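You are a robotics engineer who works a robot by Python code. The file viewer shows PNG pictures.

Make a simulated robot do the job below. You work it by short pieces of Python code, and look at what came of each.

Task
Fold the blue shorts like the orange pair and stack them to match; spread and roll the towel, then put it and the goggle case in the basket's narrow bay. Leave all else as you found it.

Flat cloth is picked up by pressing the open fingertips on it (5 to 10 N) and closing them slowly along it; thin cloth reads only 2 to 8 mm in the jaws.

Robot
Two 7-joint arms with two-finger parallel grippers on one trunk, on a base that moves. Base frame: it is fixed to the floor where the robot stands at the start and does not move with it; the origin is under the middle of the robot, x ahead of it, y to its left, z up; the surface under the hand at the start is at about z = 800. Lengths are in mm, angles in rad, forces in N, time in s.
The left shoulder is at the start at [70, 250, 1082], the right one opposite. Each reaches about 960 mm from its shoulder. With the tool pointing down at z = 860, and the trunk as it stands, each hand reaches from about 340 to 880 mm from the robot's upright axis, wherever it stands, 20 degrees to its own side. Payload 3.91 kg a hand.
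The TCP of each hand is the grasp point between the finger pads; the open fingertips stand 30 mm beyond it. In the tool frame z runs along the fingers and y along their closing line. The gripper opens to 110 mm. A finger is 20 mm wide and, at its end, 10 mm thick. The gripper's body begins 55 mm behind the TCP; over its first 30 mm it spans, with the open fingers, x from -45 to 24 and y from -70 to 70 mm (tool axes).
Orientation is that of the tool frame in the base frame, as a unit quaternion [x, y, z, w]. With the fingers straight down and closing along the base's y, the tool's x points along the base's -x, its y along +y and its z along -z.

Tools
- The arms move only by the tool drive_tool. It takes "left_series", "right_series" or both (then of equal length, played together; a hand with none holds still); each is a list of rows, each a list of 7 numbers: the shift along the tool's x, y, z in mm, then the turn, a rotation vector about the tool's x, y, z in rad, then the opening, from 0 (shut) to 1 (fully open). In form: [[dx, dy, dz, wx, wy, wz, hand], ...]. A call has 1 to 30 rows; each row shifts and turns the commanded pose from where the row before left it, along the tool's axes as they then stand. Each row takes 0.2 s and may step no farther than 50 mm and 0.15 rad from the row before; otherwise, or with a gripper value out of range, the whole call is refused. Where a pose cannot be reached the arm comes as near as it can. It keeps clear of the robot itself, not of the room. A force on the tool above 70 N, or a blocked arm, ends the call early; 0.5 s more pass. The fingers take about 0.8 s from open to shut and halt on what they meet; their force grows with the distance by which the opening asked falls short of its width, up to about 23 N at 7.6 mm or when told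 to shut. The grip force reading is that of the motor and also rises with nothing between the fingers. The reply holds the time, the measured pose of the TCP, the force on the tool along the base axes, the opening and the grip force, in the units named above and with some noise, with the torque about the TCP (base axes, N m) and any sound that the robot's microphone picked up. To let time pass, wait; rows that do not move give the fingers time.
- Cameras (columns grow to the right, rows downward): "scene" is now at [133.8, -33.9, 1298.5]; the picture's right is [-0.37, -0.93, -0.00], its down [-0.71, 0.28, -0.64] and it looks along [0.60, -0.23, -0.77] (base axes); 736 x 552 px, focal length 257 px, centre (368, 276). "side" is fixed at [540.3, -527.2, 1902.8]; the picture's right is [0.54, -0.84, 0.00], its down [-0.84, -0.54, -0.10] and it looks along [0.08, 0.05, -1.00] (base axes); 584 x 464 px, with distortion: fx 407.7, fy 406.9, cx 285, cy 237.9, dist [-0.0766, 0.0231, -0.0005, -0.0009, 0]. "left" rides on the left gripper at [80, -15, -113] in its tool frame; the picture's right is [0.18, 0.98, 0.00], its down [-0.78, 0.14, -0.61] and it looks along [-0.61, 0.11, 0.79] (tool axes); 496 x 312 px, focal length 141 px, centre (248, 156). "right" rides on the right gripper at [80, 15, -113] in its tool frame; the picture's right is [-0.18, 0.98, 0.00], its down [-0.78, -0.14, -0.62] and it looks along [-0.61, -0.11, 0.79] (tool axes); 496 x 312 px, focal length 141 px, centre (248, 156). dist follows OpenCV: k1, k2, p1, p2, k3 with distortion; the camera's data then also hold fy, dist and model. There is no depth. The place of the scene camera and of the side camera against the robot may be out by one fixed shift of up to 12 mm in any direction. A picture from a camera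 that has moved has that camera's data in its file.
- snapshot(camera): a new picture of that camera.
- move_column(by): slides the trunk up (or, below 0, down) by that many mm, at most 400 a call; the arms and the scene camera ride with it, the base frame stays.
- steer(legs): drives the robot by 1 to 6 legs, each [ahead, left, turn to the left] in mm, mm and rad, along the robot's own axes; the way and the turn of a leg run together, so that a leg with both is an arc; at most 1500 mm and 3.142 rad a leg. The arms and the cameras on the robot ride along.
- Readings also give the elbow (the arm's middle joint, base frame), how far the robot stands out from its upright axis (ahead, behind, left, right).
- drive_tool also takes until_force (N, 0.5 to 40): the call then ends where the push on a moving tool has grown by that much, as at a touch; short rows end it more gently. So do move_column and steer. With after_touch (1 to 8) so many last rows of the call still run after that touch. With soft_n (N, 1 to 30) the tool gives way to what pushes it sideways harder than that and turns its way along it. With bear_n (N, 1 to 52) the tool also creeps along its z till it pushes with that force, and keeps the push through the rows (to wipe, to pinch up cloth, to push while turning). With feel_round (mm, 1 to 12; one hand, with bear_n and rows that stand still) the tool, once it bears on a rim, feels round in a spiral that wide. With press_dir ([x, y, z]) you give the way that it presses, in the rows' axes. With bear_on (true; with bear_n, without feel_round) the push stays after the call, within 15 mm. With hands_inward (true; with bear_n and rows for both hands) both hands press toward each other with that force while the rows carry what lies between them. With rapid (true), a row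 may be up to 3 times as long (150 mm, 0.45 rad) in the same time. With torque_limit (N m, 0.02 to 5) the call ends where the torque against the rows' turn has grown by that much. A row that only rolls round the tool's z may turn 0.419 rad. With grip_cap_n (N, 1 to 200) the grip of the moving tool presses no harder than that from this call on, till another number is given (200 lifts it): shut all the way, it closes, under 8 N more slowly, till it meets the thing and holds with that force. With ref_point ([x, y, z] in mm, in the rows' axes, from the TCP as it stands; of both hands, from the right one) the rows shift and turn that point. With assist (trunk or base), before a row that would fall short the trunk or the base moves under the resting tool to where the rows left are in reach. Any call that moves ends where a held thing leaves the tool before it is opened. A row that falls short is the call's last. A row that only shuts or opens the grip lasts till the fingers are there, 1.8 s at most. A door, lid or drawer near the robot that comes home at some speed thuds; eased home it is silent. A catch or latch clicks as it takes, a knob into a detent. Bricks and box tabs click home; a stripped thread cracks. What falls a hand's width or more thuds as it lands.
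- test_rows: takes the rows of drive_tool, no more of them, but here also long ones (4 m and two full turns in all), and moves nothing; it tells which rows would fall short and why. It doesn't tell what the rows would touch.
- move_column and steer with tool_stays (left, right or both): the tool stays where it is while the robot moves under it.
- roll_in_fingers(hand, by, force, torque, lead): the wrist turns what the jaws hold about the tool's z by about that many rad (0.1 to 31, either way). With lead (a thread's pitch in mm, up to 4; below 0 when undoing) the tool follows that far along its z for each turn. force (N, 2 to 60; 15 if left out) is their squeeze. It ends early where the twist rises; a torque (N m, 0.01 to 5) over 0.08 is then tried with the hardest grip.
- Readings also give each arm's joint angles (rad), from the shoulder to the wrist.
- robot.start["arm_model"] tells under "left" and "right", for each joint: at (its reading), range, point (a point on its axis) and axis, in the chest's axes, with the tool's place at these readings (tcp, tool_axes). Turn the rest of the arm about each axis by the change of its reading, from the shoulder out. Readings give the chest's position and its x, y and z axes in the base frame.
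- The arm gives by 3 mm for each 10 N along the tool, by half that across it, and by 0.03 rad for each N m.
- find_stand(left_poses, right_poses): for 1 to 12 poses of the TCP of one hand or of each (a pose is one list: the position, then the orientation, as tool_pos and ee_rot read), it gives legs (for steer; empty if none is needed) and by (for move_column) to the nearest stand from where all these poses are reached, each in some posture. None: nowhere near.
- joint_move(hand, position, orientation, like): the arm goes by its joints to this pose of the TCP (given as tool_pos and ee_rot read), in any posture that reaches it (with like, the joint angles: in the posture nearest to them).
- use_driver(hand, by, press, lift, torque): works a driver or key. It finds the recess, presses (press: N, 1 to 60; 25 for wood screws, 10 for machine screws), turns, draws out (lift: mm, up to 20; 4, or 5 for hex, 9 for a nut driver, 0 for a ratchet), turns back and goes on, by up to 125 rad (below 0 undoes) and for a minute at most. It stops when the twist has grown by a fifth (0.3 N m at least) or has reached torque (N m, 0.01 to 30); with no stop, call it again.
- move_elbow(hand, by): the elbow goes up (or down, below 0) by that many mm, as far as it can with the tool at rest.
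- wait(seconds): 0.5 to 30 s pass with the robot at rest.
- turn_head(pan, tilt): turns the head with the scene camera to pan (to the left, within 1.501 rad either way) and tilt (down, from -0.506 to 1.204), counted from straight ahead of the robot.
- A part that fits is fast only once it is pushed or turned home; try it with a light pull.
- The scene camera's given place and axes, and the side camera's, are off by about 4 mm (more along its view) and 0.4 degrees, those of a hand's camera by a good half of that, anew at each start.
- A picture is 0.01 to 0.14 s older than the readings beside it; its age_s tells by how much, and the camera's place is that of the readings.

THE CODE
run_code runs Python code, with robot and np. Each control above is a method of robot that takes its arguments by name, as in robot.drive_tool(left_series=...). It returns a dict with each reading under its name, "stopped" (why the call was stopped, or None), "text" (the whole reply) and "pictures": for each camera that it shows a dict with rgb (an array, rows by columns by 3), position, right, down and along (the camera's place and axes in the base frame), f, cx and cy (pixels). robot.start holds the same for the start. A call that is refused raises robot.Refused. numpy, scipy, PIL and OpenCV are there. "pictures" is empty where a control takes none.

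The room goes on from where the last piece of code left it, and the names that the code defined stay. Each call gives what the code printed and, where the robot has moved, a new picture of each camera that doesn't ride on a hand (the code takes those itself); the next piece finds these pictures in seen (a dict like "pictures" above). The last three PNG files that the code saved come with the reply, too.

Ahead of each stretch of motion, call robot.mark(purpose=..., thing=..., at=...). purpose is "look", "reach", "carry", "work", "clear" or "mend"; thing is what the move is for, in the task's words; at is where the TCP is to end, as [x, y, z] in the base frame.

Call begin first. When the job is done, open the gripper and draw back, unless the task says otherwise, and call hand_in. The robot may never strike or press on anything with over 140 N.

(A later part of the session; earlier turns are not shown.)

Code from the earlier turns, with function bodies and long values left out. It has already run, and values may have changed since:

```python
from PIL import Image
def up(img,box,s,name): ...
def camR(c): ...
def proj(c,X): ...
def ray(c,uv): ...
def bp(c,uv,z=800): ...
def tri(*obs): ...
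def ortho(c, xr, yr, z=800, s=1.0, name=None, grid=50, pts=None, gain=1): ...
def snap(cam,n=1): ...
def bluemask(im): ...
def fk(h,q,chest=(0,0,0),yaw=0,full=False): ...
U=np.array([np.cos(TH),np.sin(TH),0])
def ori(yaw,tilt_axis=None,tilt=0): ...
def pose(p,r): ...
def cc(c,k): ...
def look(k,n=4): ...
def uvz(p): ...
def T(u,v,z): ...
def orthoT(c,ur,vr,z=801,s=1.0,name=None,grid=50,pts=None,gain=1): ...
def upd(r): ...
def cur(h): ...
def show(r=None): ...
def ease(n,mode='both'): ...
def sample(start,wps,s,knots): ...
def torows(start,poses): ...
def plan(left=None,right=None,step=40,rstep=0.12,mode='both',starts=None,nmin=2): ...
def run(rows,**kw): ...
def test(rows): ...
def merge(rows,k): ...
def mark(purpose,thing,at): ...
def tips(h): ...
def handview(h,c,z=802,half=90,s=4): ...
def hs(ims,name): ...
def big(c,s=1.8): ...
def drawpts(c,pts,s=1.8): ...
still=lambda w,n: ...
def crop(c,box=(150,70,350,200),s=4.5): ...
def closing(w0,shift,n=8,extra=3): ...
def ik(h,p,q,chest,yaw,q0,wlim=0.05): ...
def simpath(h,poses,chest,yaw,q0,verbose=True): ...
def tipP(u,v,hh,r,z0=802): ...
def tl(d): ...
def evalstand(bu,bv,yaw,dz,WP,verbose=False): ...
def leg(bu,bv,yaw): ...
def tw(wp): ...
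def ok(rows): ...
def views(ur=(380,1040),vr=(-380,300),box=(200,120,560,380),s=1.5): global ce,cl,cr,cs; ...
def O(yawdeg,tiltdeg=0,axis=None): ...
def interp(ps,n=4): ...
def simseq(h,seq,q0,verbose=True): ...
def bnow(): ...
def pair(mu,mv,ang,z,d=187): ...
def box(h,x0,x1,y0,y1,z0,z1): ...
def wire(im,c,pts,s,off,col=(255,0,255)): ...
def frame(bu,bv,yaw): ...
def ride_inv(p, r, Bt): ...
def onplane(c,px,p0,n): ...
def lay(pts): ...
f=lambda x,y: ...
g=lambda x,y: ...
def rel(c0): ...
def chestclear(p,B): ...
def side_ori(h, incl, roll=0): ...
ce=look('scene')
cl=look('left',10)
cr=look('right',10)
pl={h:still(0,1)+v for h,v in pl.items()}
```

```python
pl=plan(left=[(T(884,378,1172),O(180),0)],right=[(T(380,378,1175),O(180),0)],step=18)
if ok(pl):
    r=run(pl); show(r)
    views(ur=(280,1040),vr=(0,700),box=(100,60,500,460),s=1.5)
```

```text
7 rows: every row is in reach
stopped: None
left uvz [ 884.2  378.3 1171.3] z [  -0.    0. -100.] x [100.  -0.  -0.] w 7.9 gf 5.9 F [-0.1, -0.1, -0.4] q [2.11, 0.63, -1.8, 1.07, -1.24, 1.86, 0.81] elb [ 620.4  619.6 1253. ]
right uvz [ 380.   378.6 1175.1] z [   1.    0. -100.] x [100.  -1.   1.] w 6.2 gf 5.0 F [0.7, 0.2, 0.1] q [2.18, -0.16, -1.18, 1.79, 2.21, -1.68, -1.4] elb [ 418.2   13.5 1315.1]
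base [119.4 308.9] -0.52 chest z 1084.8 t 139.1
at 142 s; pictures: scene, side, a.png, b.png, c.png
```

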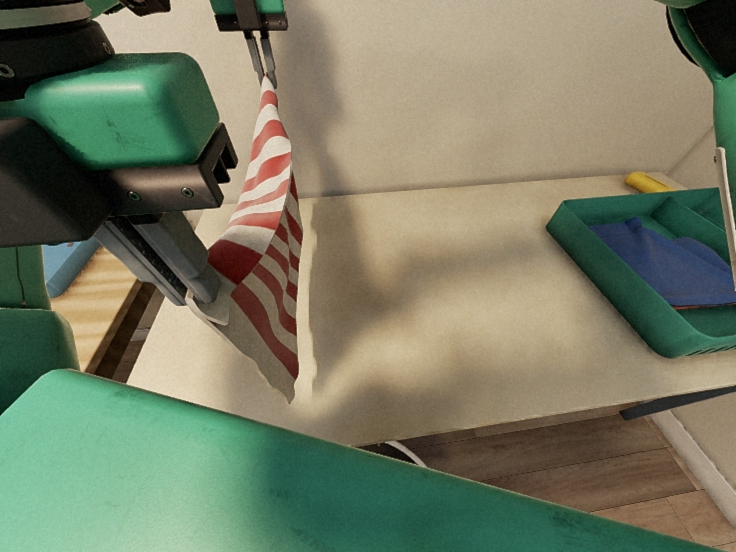

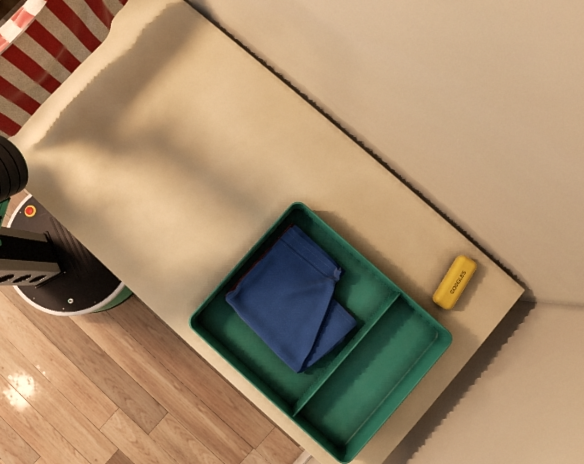

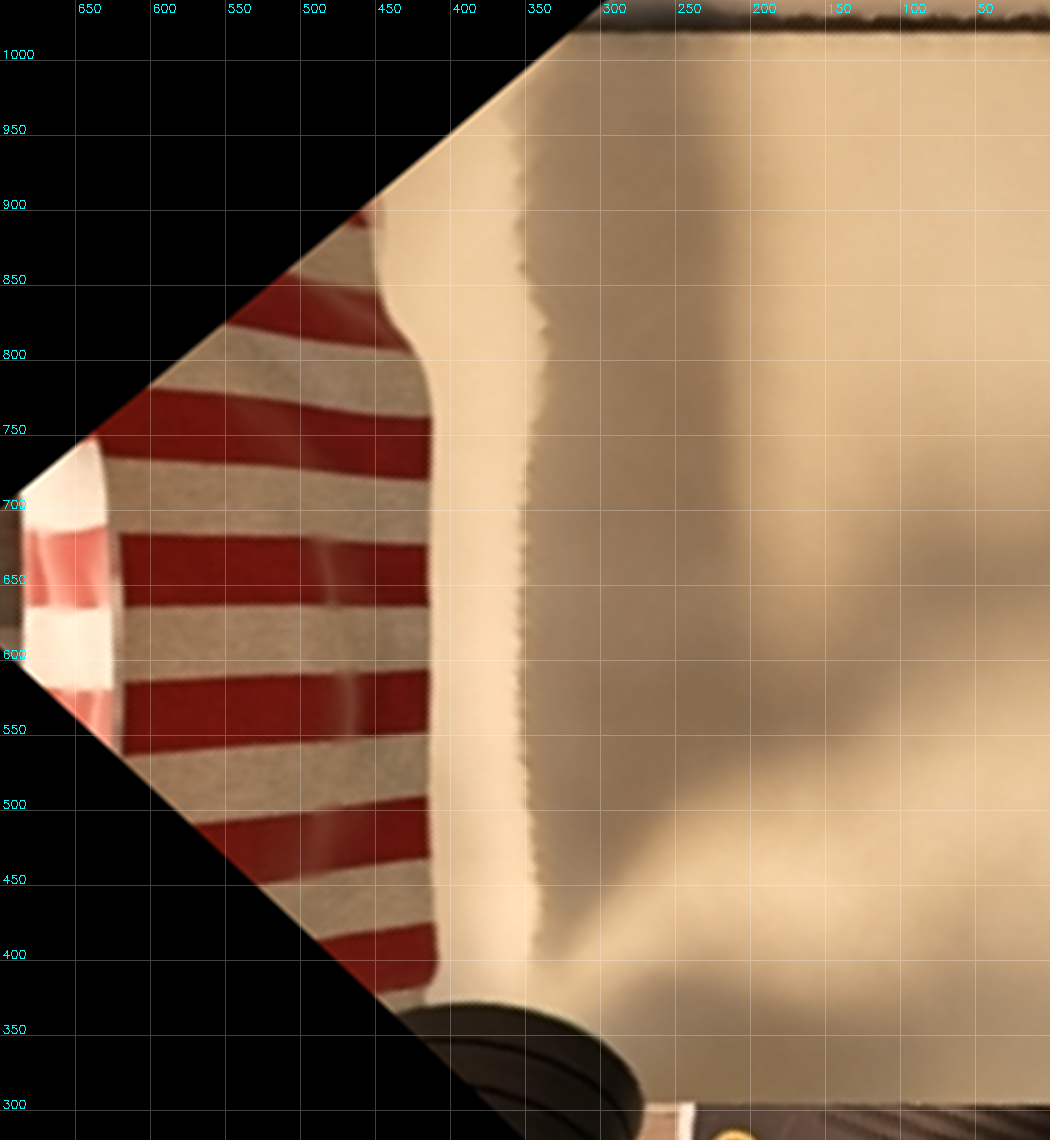

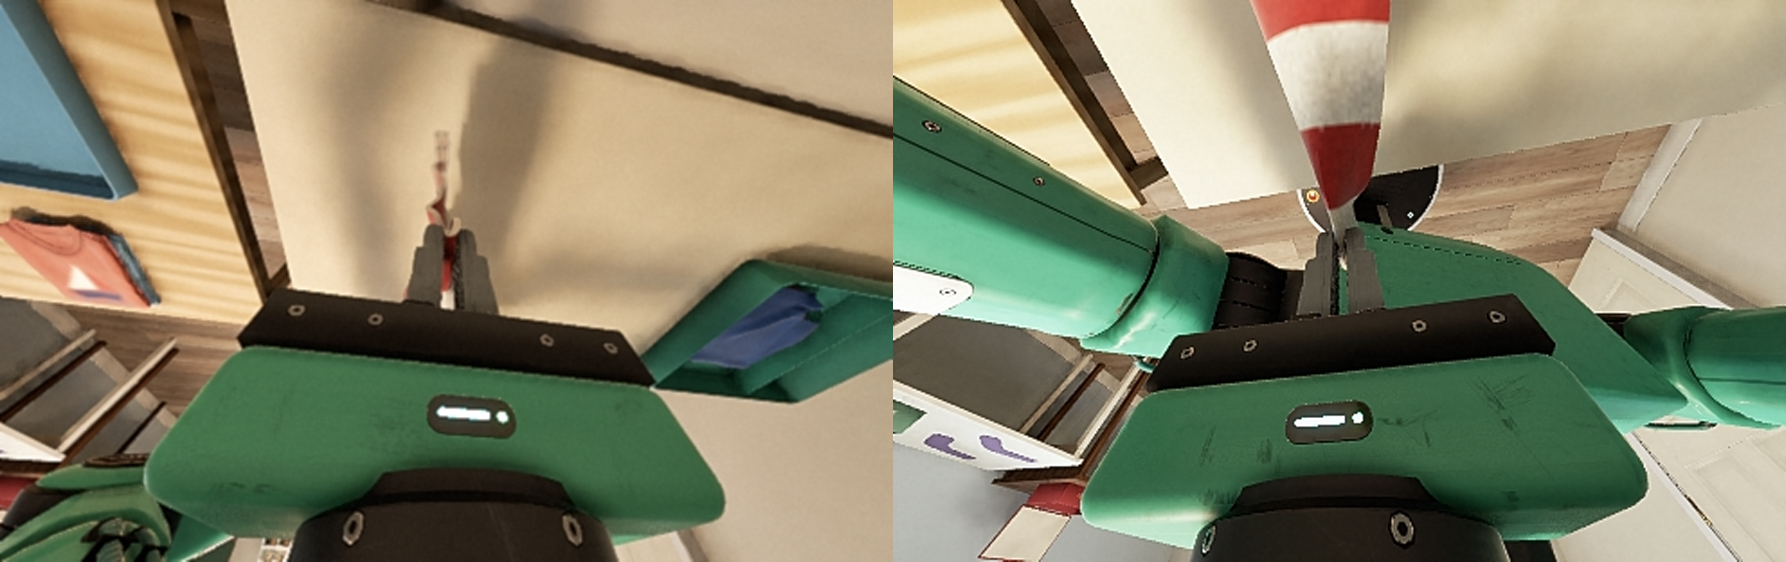

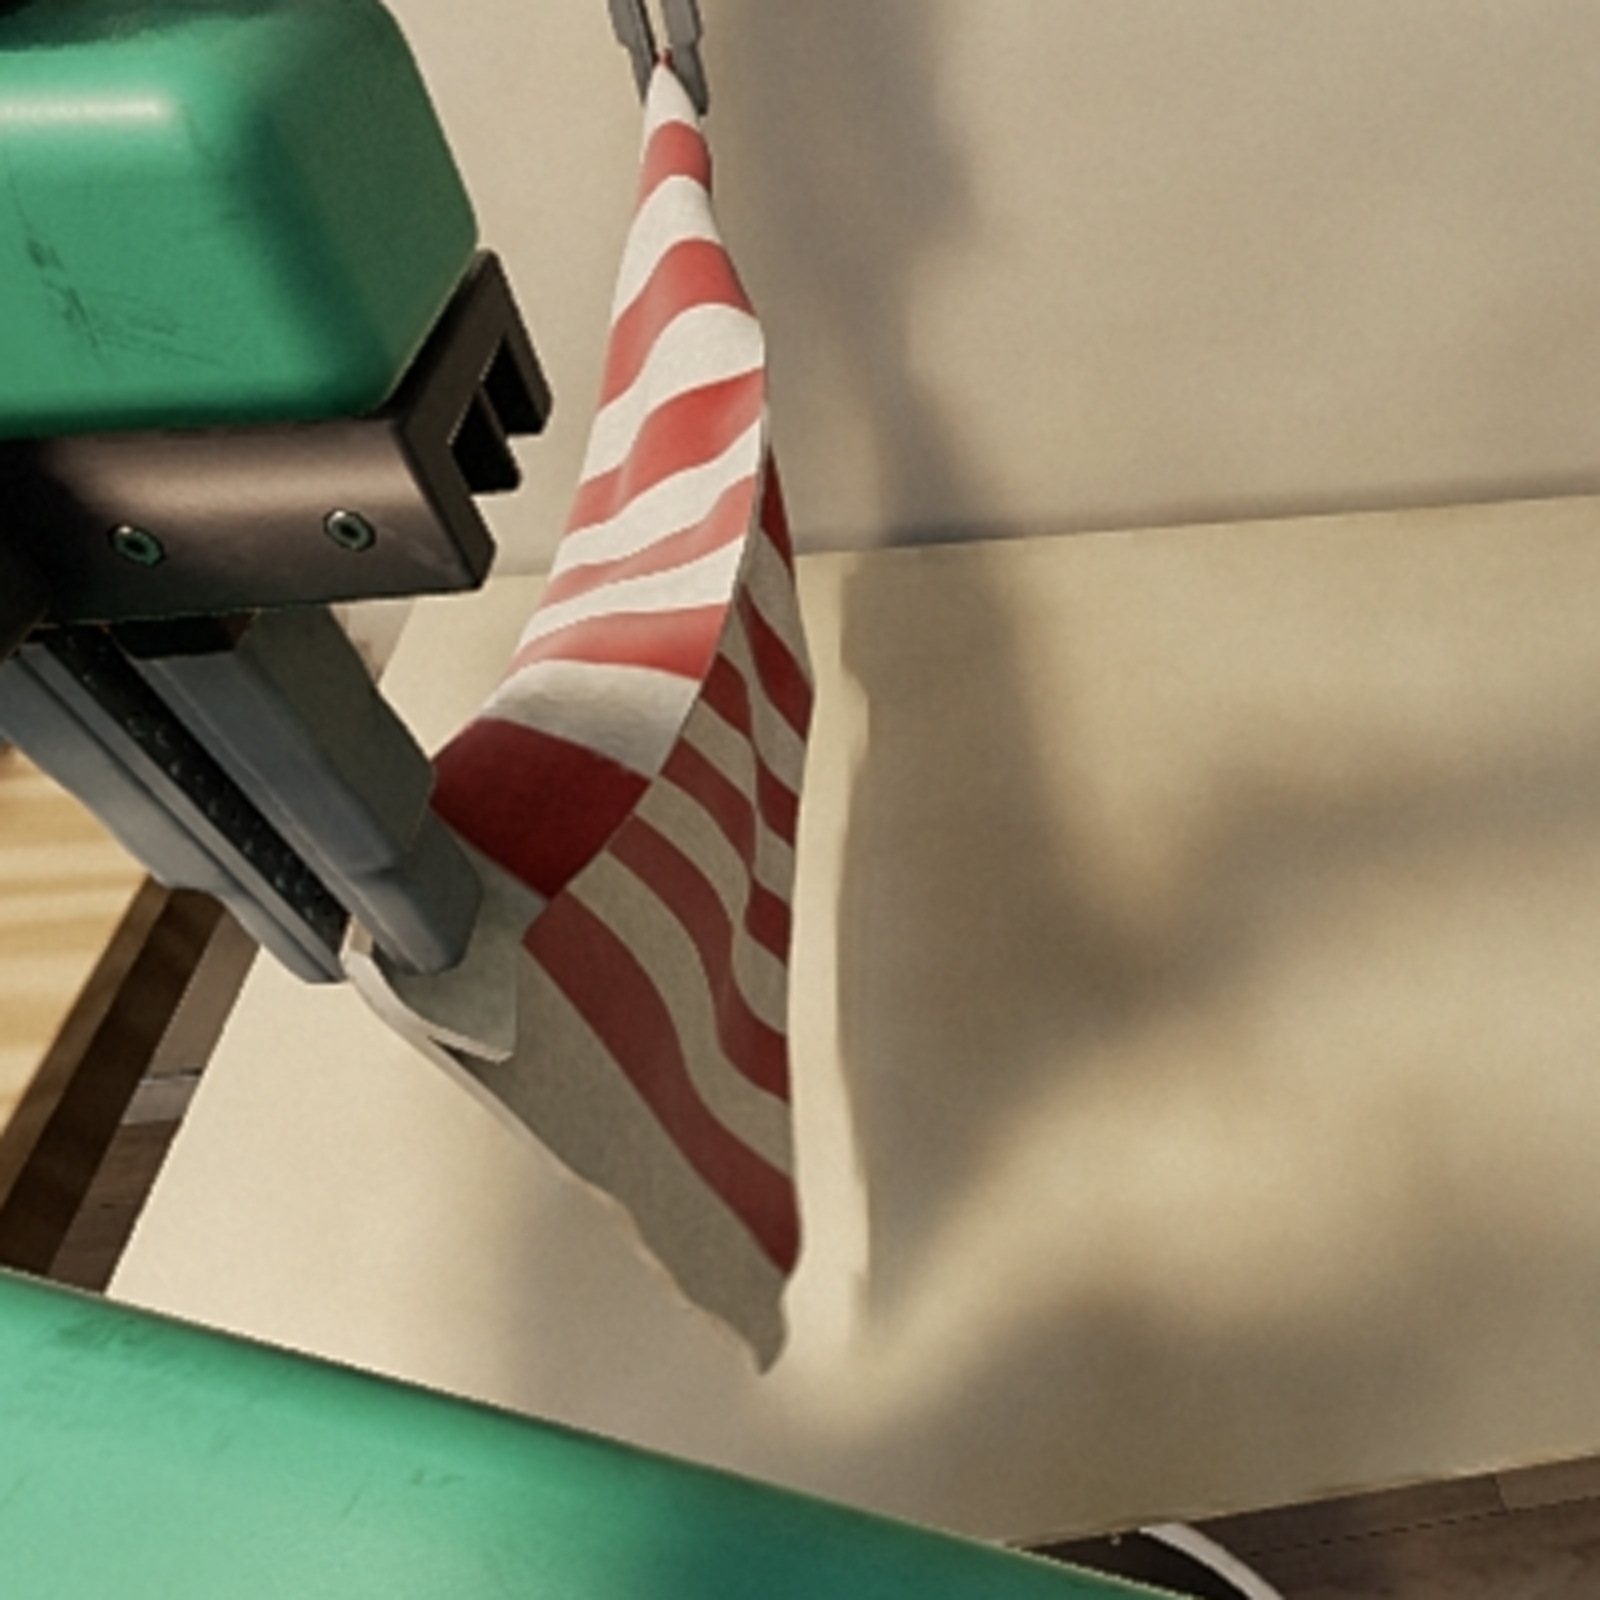

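```python
def layT(pts):
    L=[];Rr=[]
    for v,hh,tilt,half in pts:
        o=O(180,-tilt,U); off=-o.apply([0,0,30])
        L.append((T(634+half,v,801+hh)+off,o,0)); Rr.append((T(634-half,v,804+hh)+off,o,0))
    return dict(left=L,right=Rr)
PT=[(380,305,0,260),(368,278,0,261),(330,258,0,261),(230,155,0,261),(150,80,15,261),(100,46,30,261),(98,16,30,261)]
ok(plan(**layT(PT),step=30))
pl=plan(**layT(PT[:6]),step=30)
if ok(pl):
    r=run(pl); show(r)
    views(ur=(280,1040),vr=(-50,650),box=(160,100,560,460),s=1.5)
```

```text
16 rows: every row is in reach
15 rows: every row is in reach
stopped: None
left uvz [896.5 114.4 874.1] z [  1. -50. -87.] x [100.   1.   1.] w 7.6 gf 4.6 F [-0.4, 0.0, 0.2] q [1.56, 0.39, -1.67, 1.01, -1.21, 1.04, 0.89] elb [ 672.1  507.4 1077. ]
right uvz [372.9 114.  876.2] z [ -0. -50. -87.] x [100.   0.  -0.] w 6.1 gf 4.4 F [0.2, 0.3, -1.0] q [1.86, 0.14, -1.92, 2.39, 1.68, -1.67, -1.33] elb [ 436.7 -123.2 1190.9]
base [119.4 308.9] -0.52 chest z 1084.6 t 146.4
at 147 s; pictures: scene, side, a.png, b.png, c.png
```

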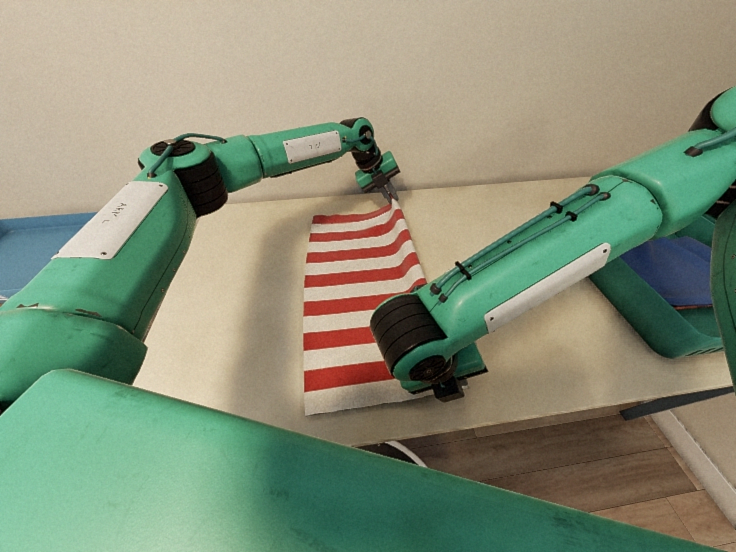

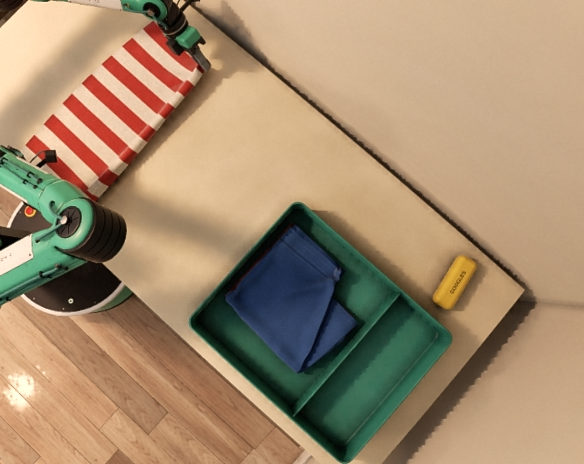

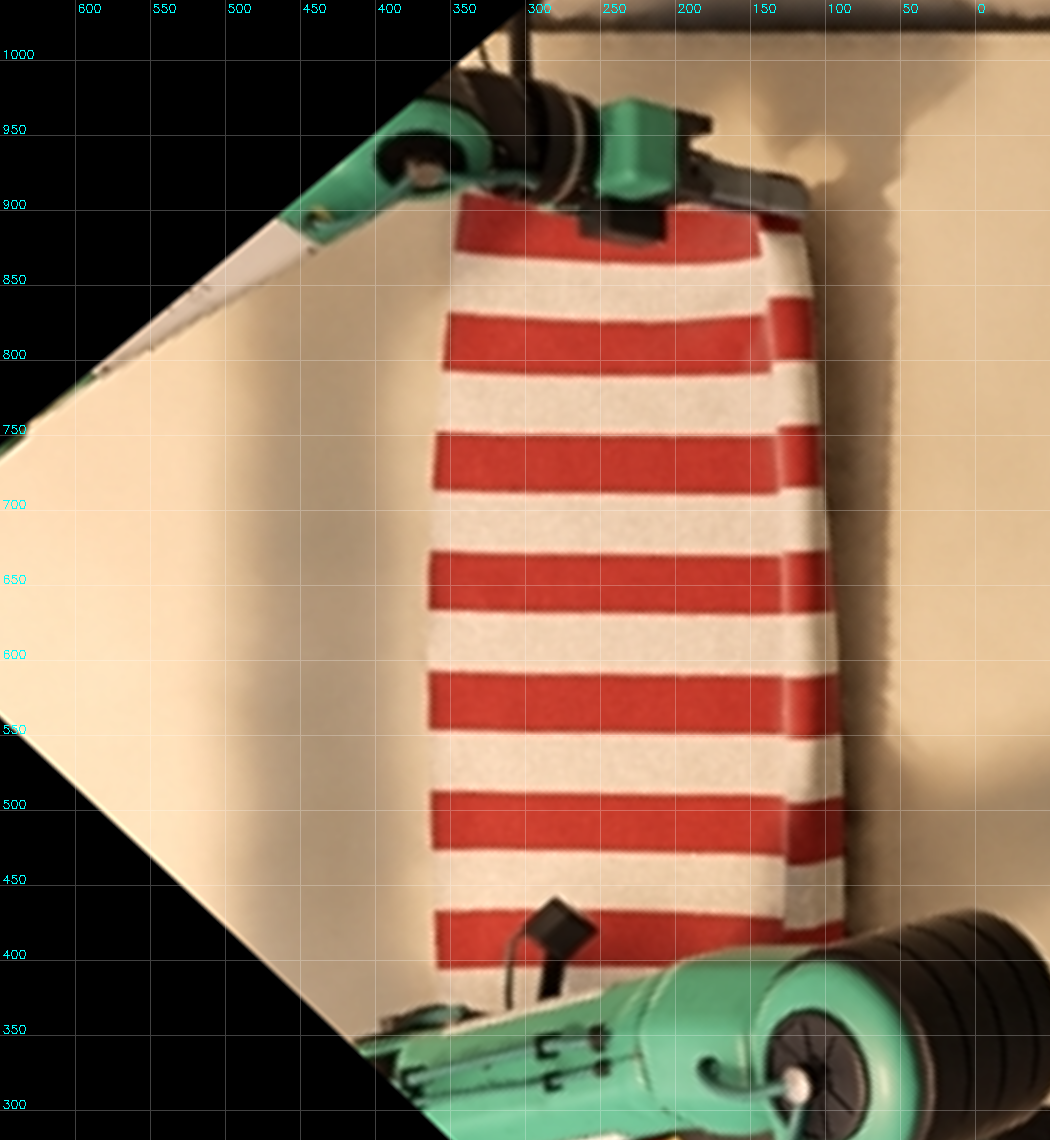

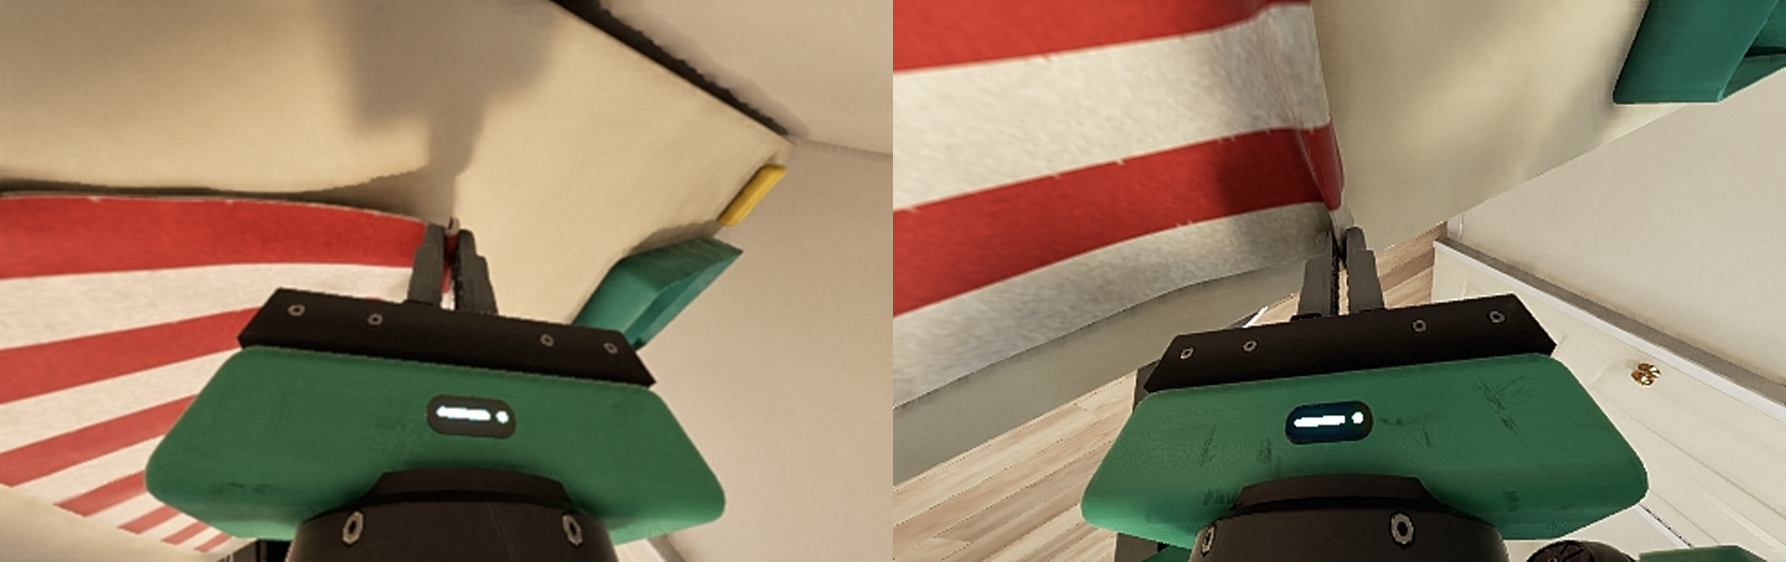

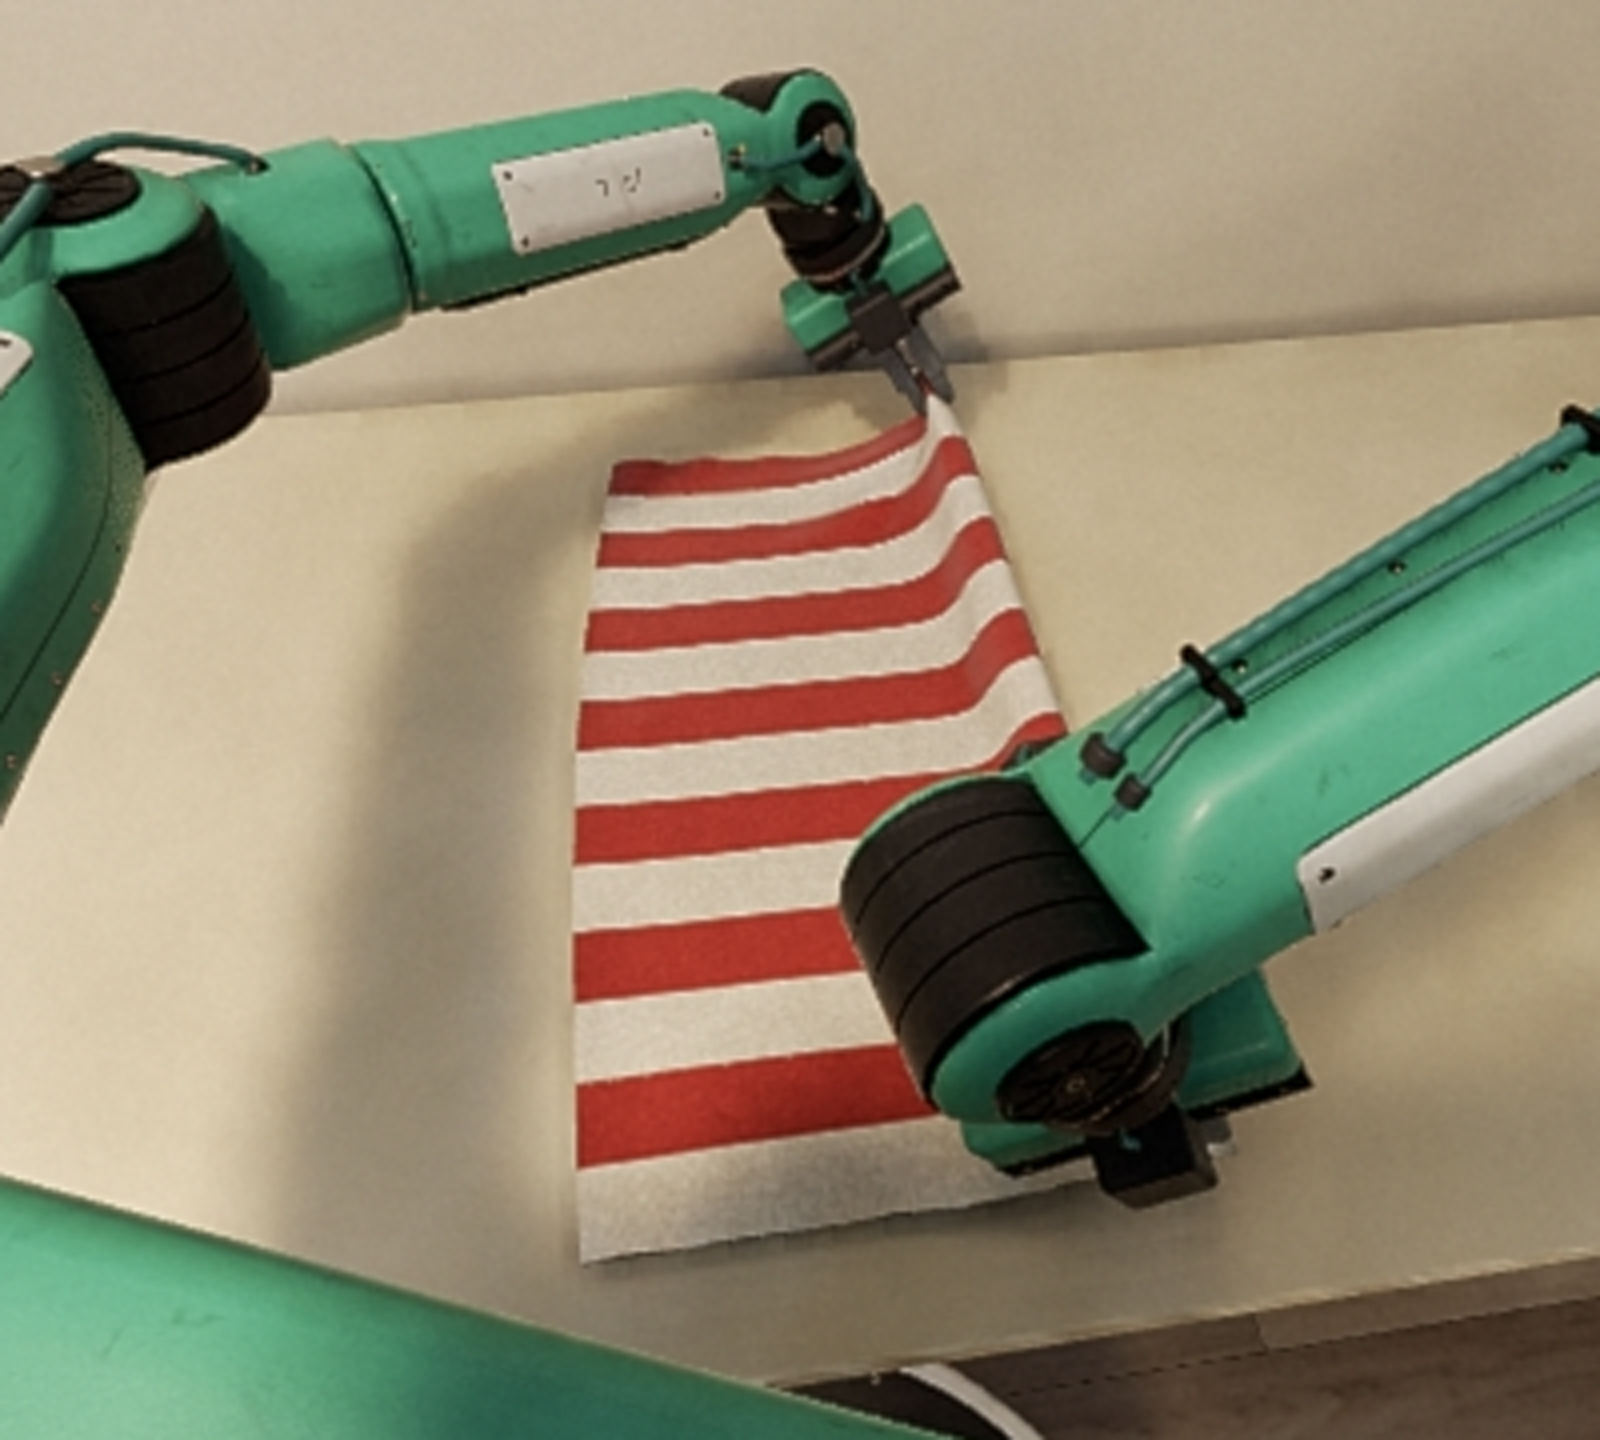

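```python
pl=plan(**layT([(99,17,32,261)]),step=14)
r=run(pl)
mark('clear','towel',T(880,130,900))
L0=cur('left');R0=cur('right')
def rel(c0,du): return [(c0[0]+T(0,-4,6),c0[1],30),(c0[0]+T(0,-2,22),c0[1],46),(c0[0]+T(du,25,75),O(180,-28,U),50)]
pl=plan(left=rel(L0,-15),right=rel(R0,10),step=15,starts={'left':(L0[0],L0[1],12),'right':(R0[0],R0[1],12)})
if ok(pl):
    r=run(pl); show(r)
    views(ur=(280,1040),vr=(-50,650),box=(160,100,560,460),s=1.5)
```

```text
8 rows: every row is in reach
stopped: None
left uvz [880.3 140.3 918.2] z [  0. -47. -88.] x [100.  -0.   0.] w 49.7 gf 0.2 F [0.2, -0.1, 0.1] q [1.64, 0.47, -1.7, 1.15, -1.21, 1.09, 0.96] elb [ 671.   539.4 1109. ]
right uvz [383.6 140.4 921.9] z [  1. -47. -88.] x [100.   0.   1.] w 49.3 gf 0.1 F [-0.5, 0.1, -0.7] q [1.93, 0.12, -1.79, 2.34, 1.81, -1.69, -1.37] elb [ 431.9 -111.8 1220.8]
base [119.4 308.9] -0.52 chest z 1084.4 t 150.2
at 150 s; pictures: scene, side, a.png, b.png, c.png
```

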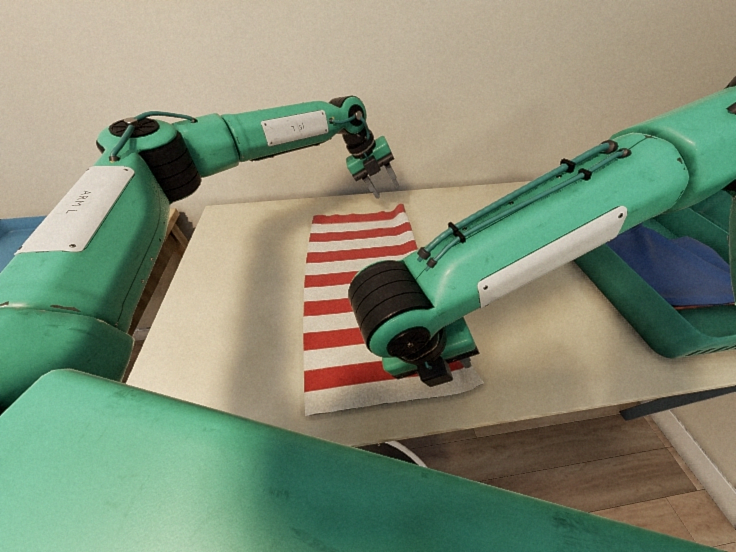

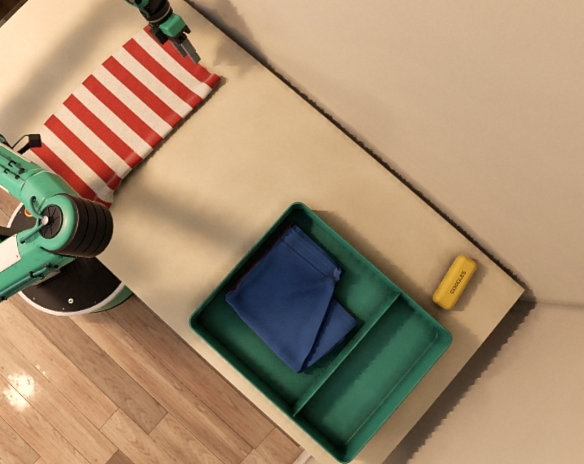

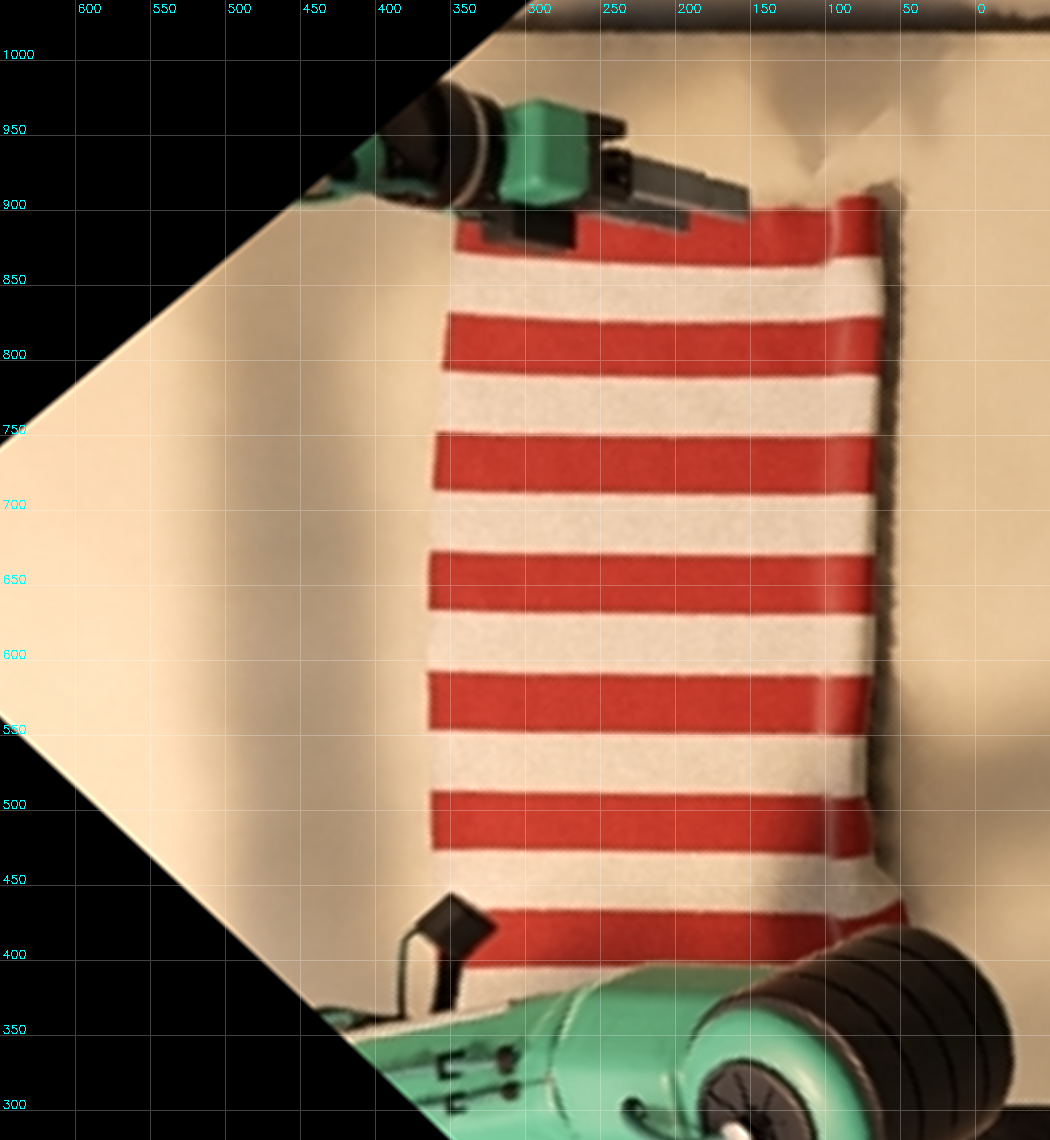

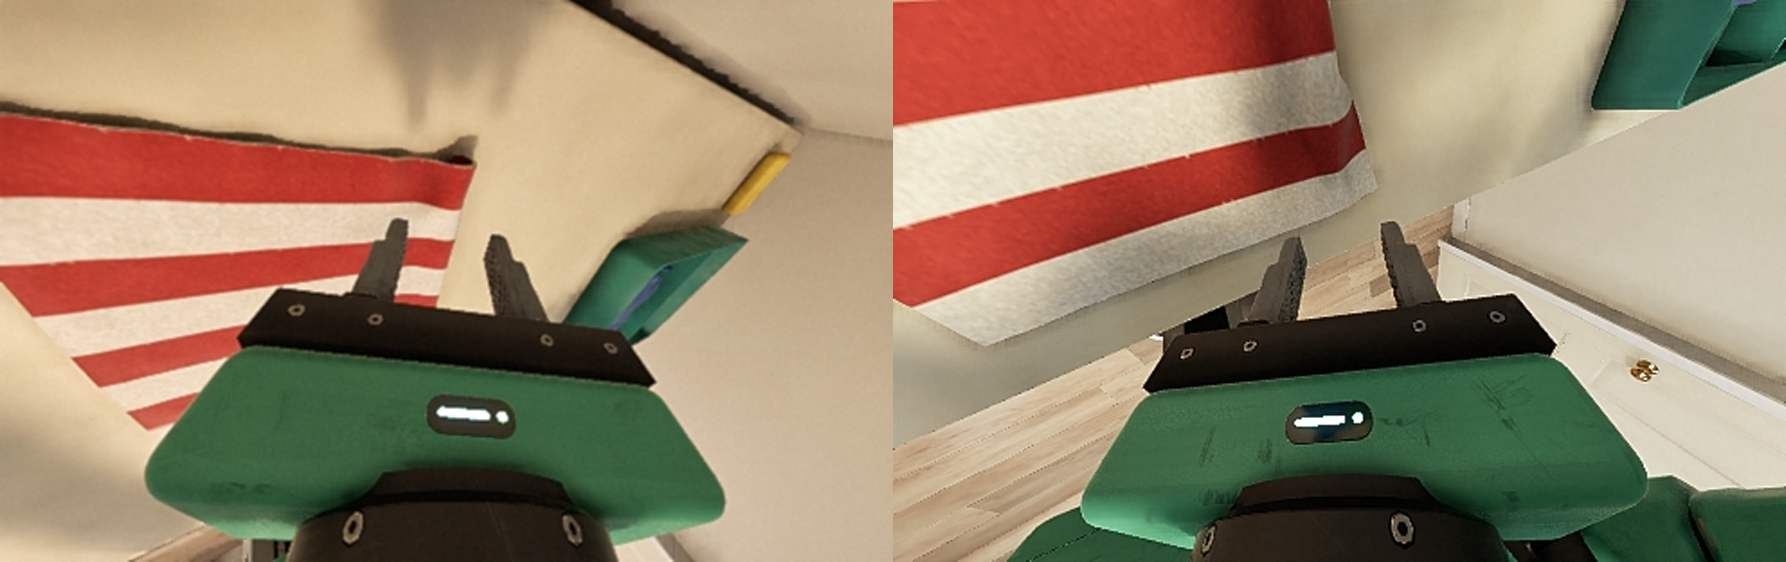

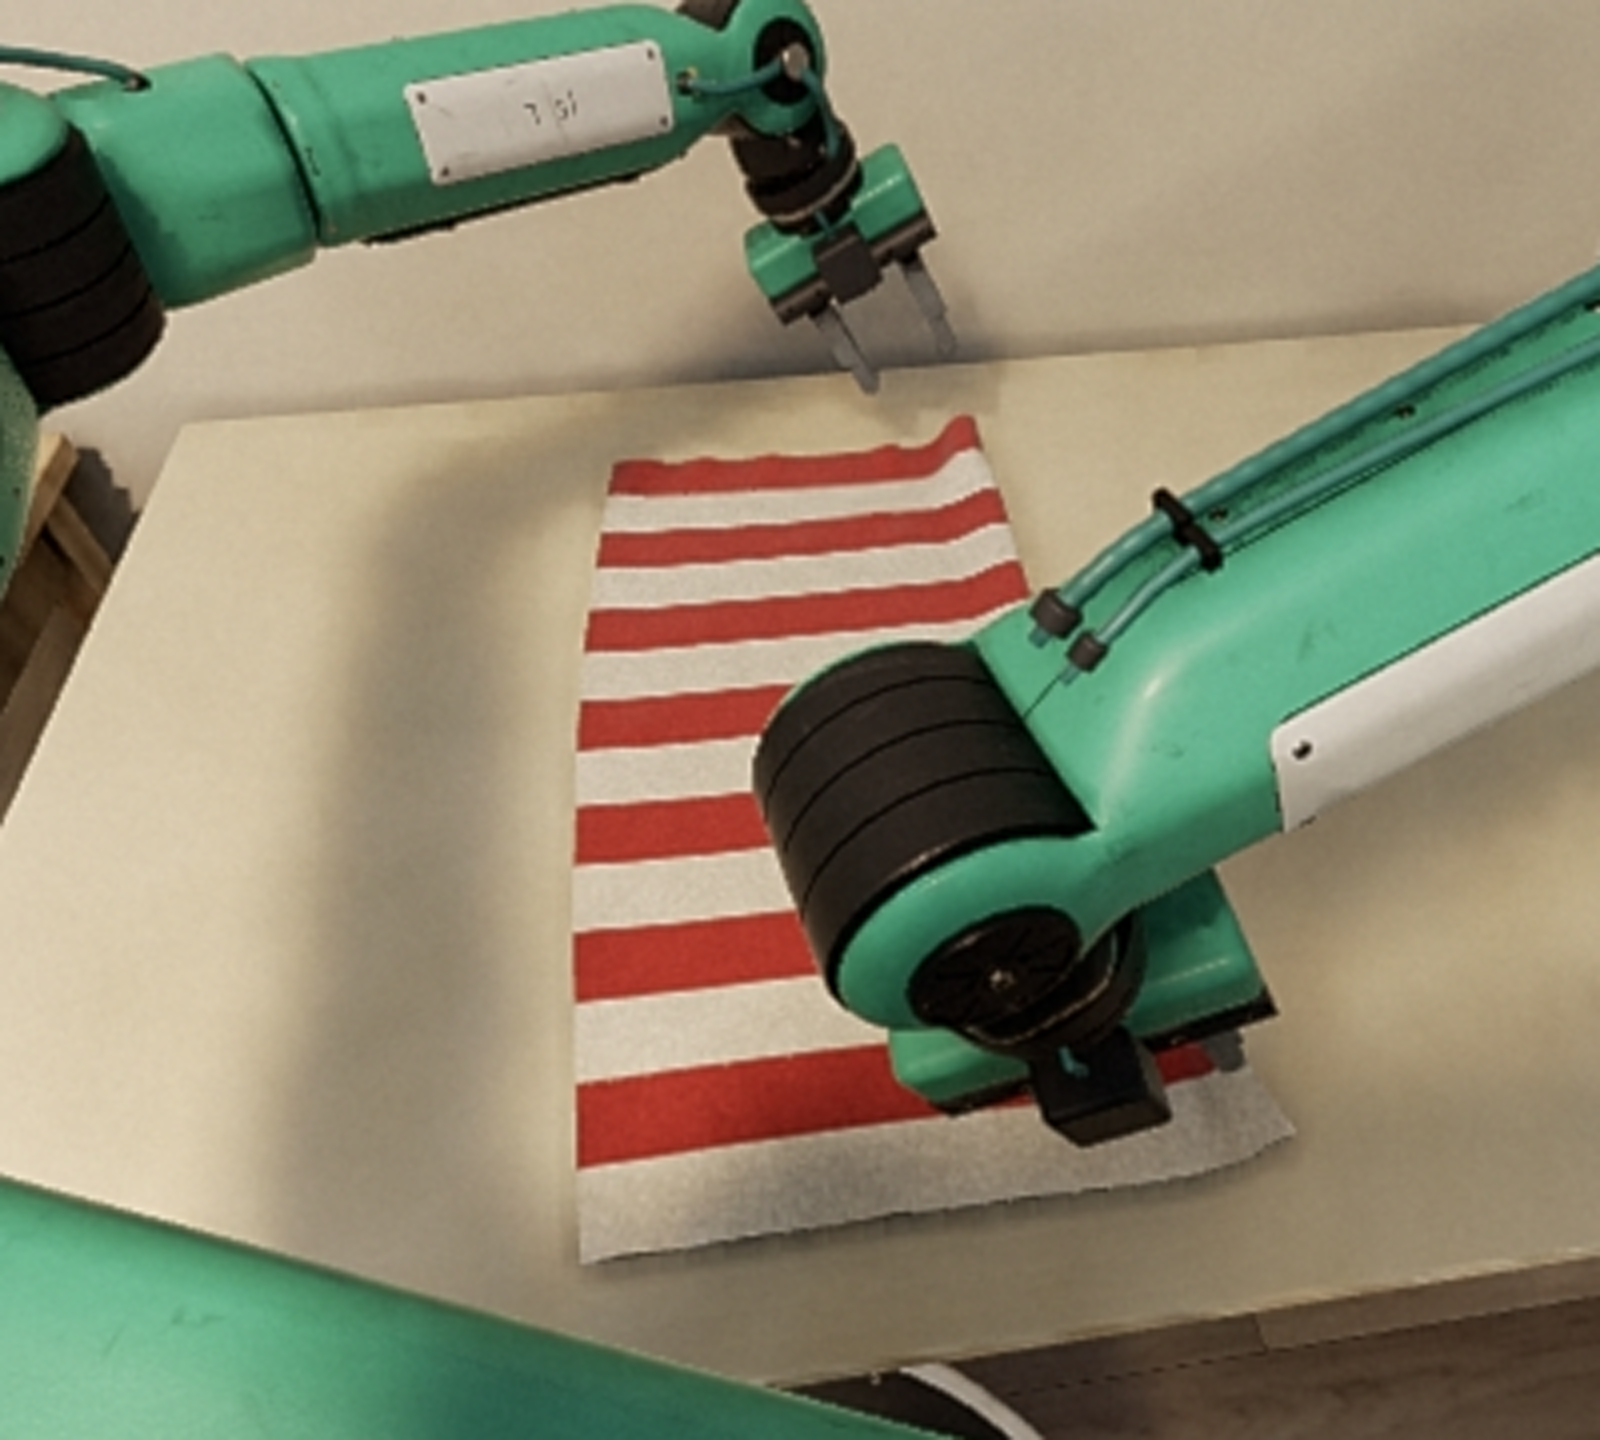

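```python
views((280,1030),(-100,500),(0,0,736,552),1.5)
```

```text
at 150 s; pictures: a.png, b.png
```

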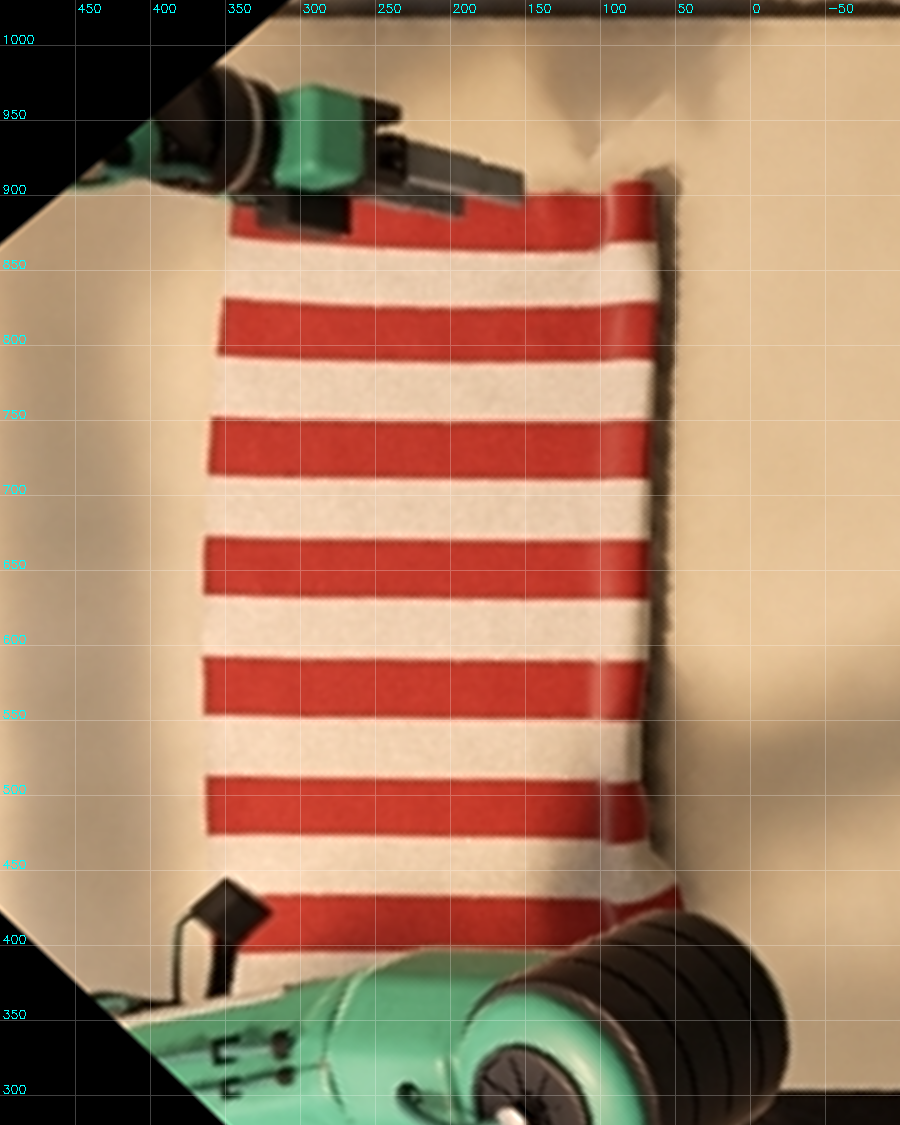

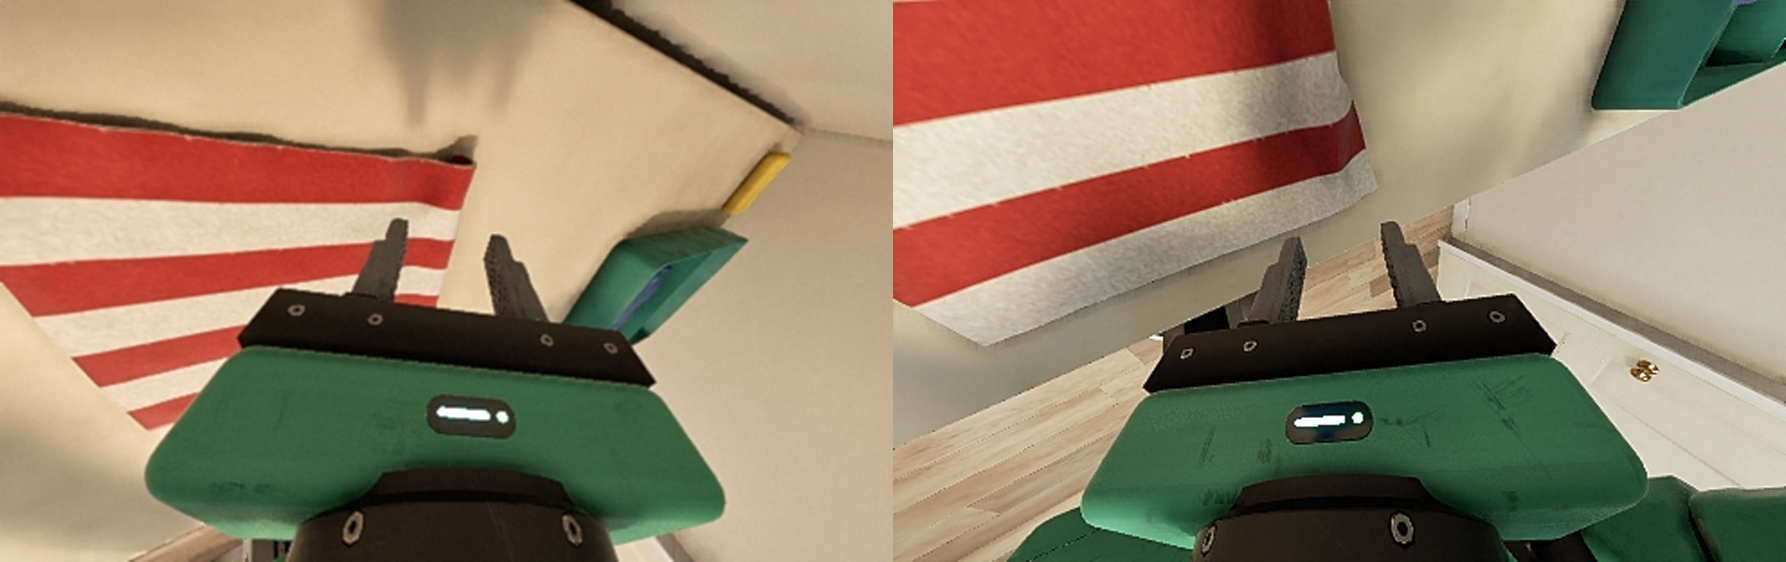

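View /tmp/c.png

```text
The path /tmp/c.png does not exist. Please provide a valid path.
```

```python
import os; print(os.getcwd())
hs([crop(cl,(200,50,320,180),6),crop(cr,(180,0,300,130),6)],'b.png')
Image.fromarray(crop(ce,(100,60,600,480),2.5)).save('c.png')
show()
```

```text
/workdir/runs/start0
left uvz [880.3 140.3 918.2] z [  0. -47. -88.] x [100.  -0.   0.] w 49.7 gf 0.2 F [0.2, -0.1, 0.1] q [1.64, 0.47, -1.7, 1.15, -1.21, 1.09, 0.96] elb [ 671.   539.4 1109. ]
right uvz [383.6 140.4 921.9] z [  1. -47. -88.] x [100.   0.   1.] w 49.3 gf 0.1 F [-0.5, 0.1, -0.7] q [1.93, 0.12, -1.79, 2.34, 1.81, -1.69, -1.37] elb [ 431.9 -111.8 1220.8]
base [119.4 308.9] -0.52 chest z 1084.4 t 150.2
at 150 s; pictures: b.png, c.png
```

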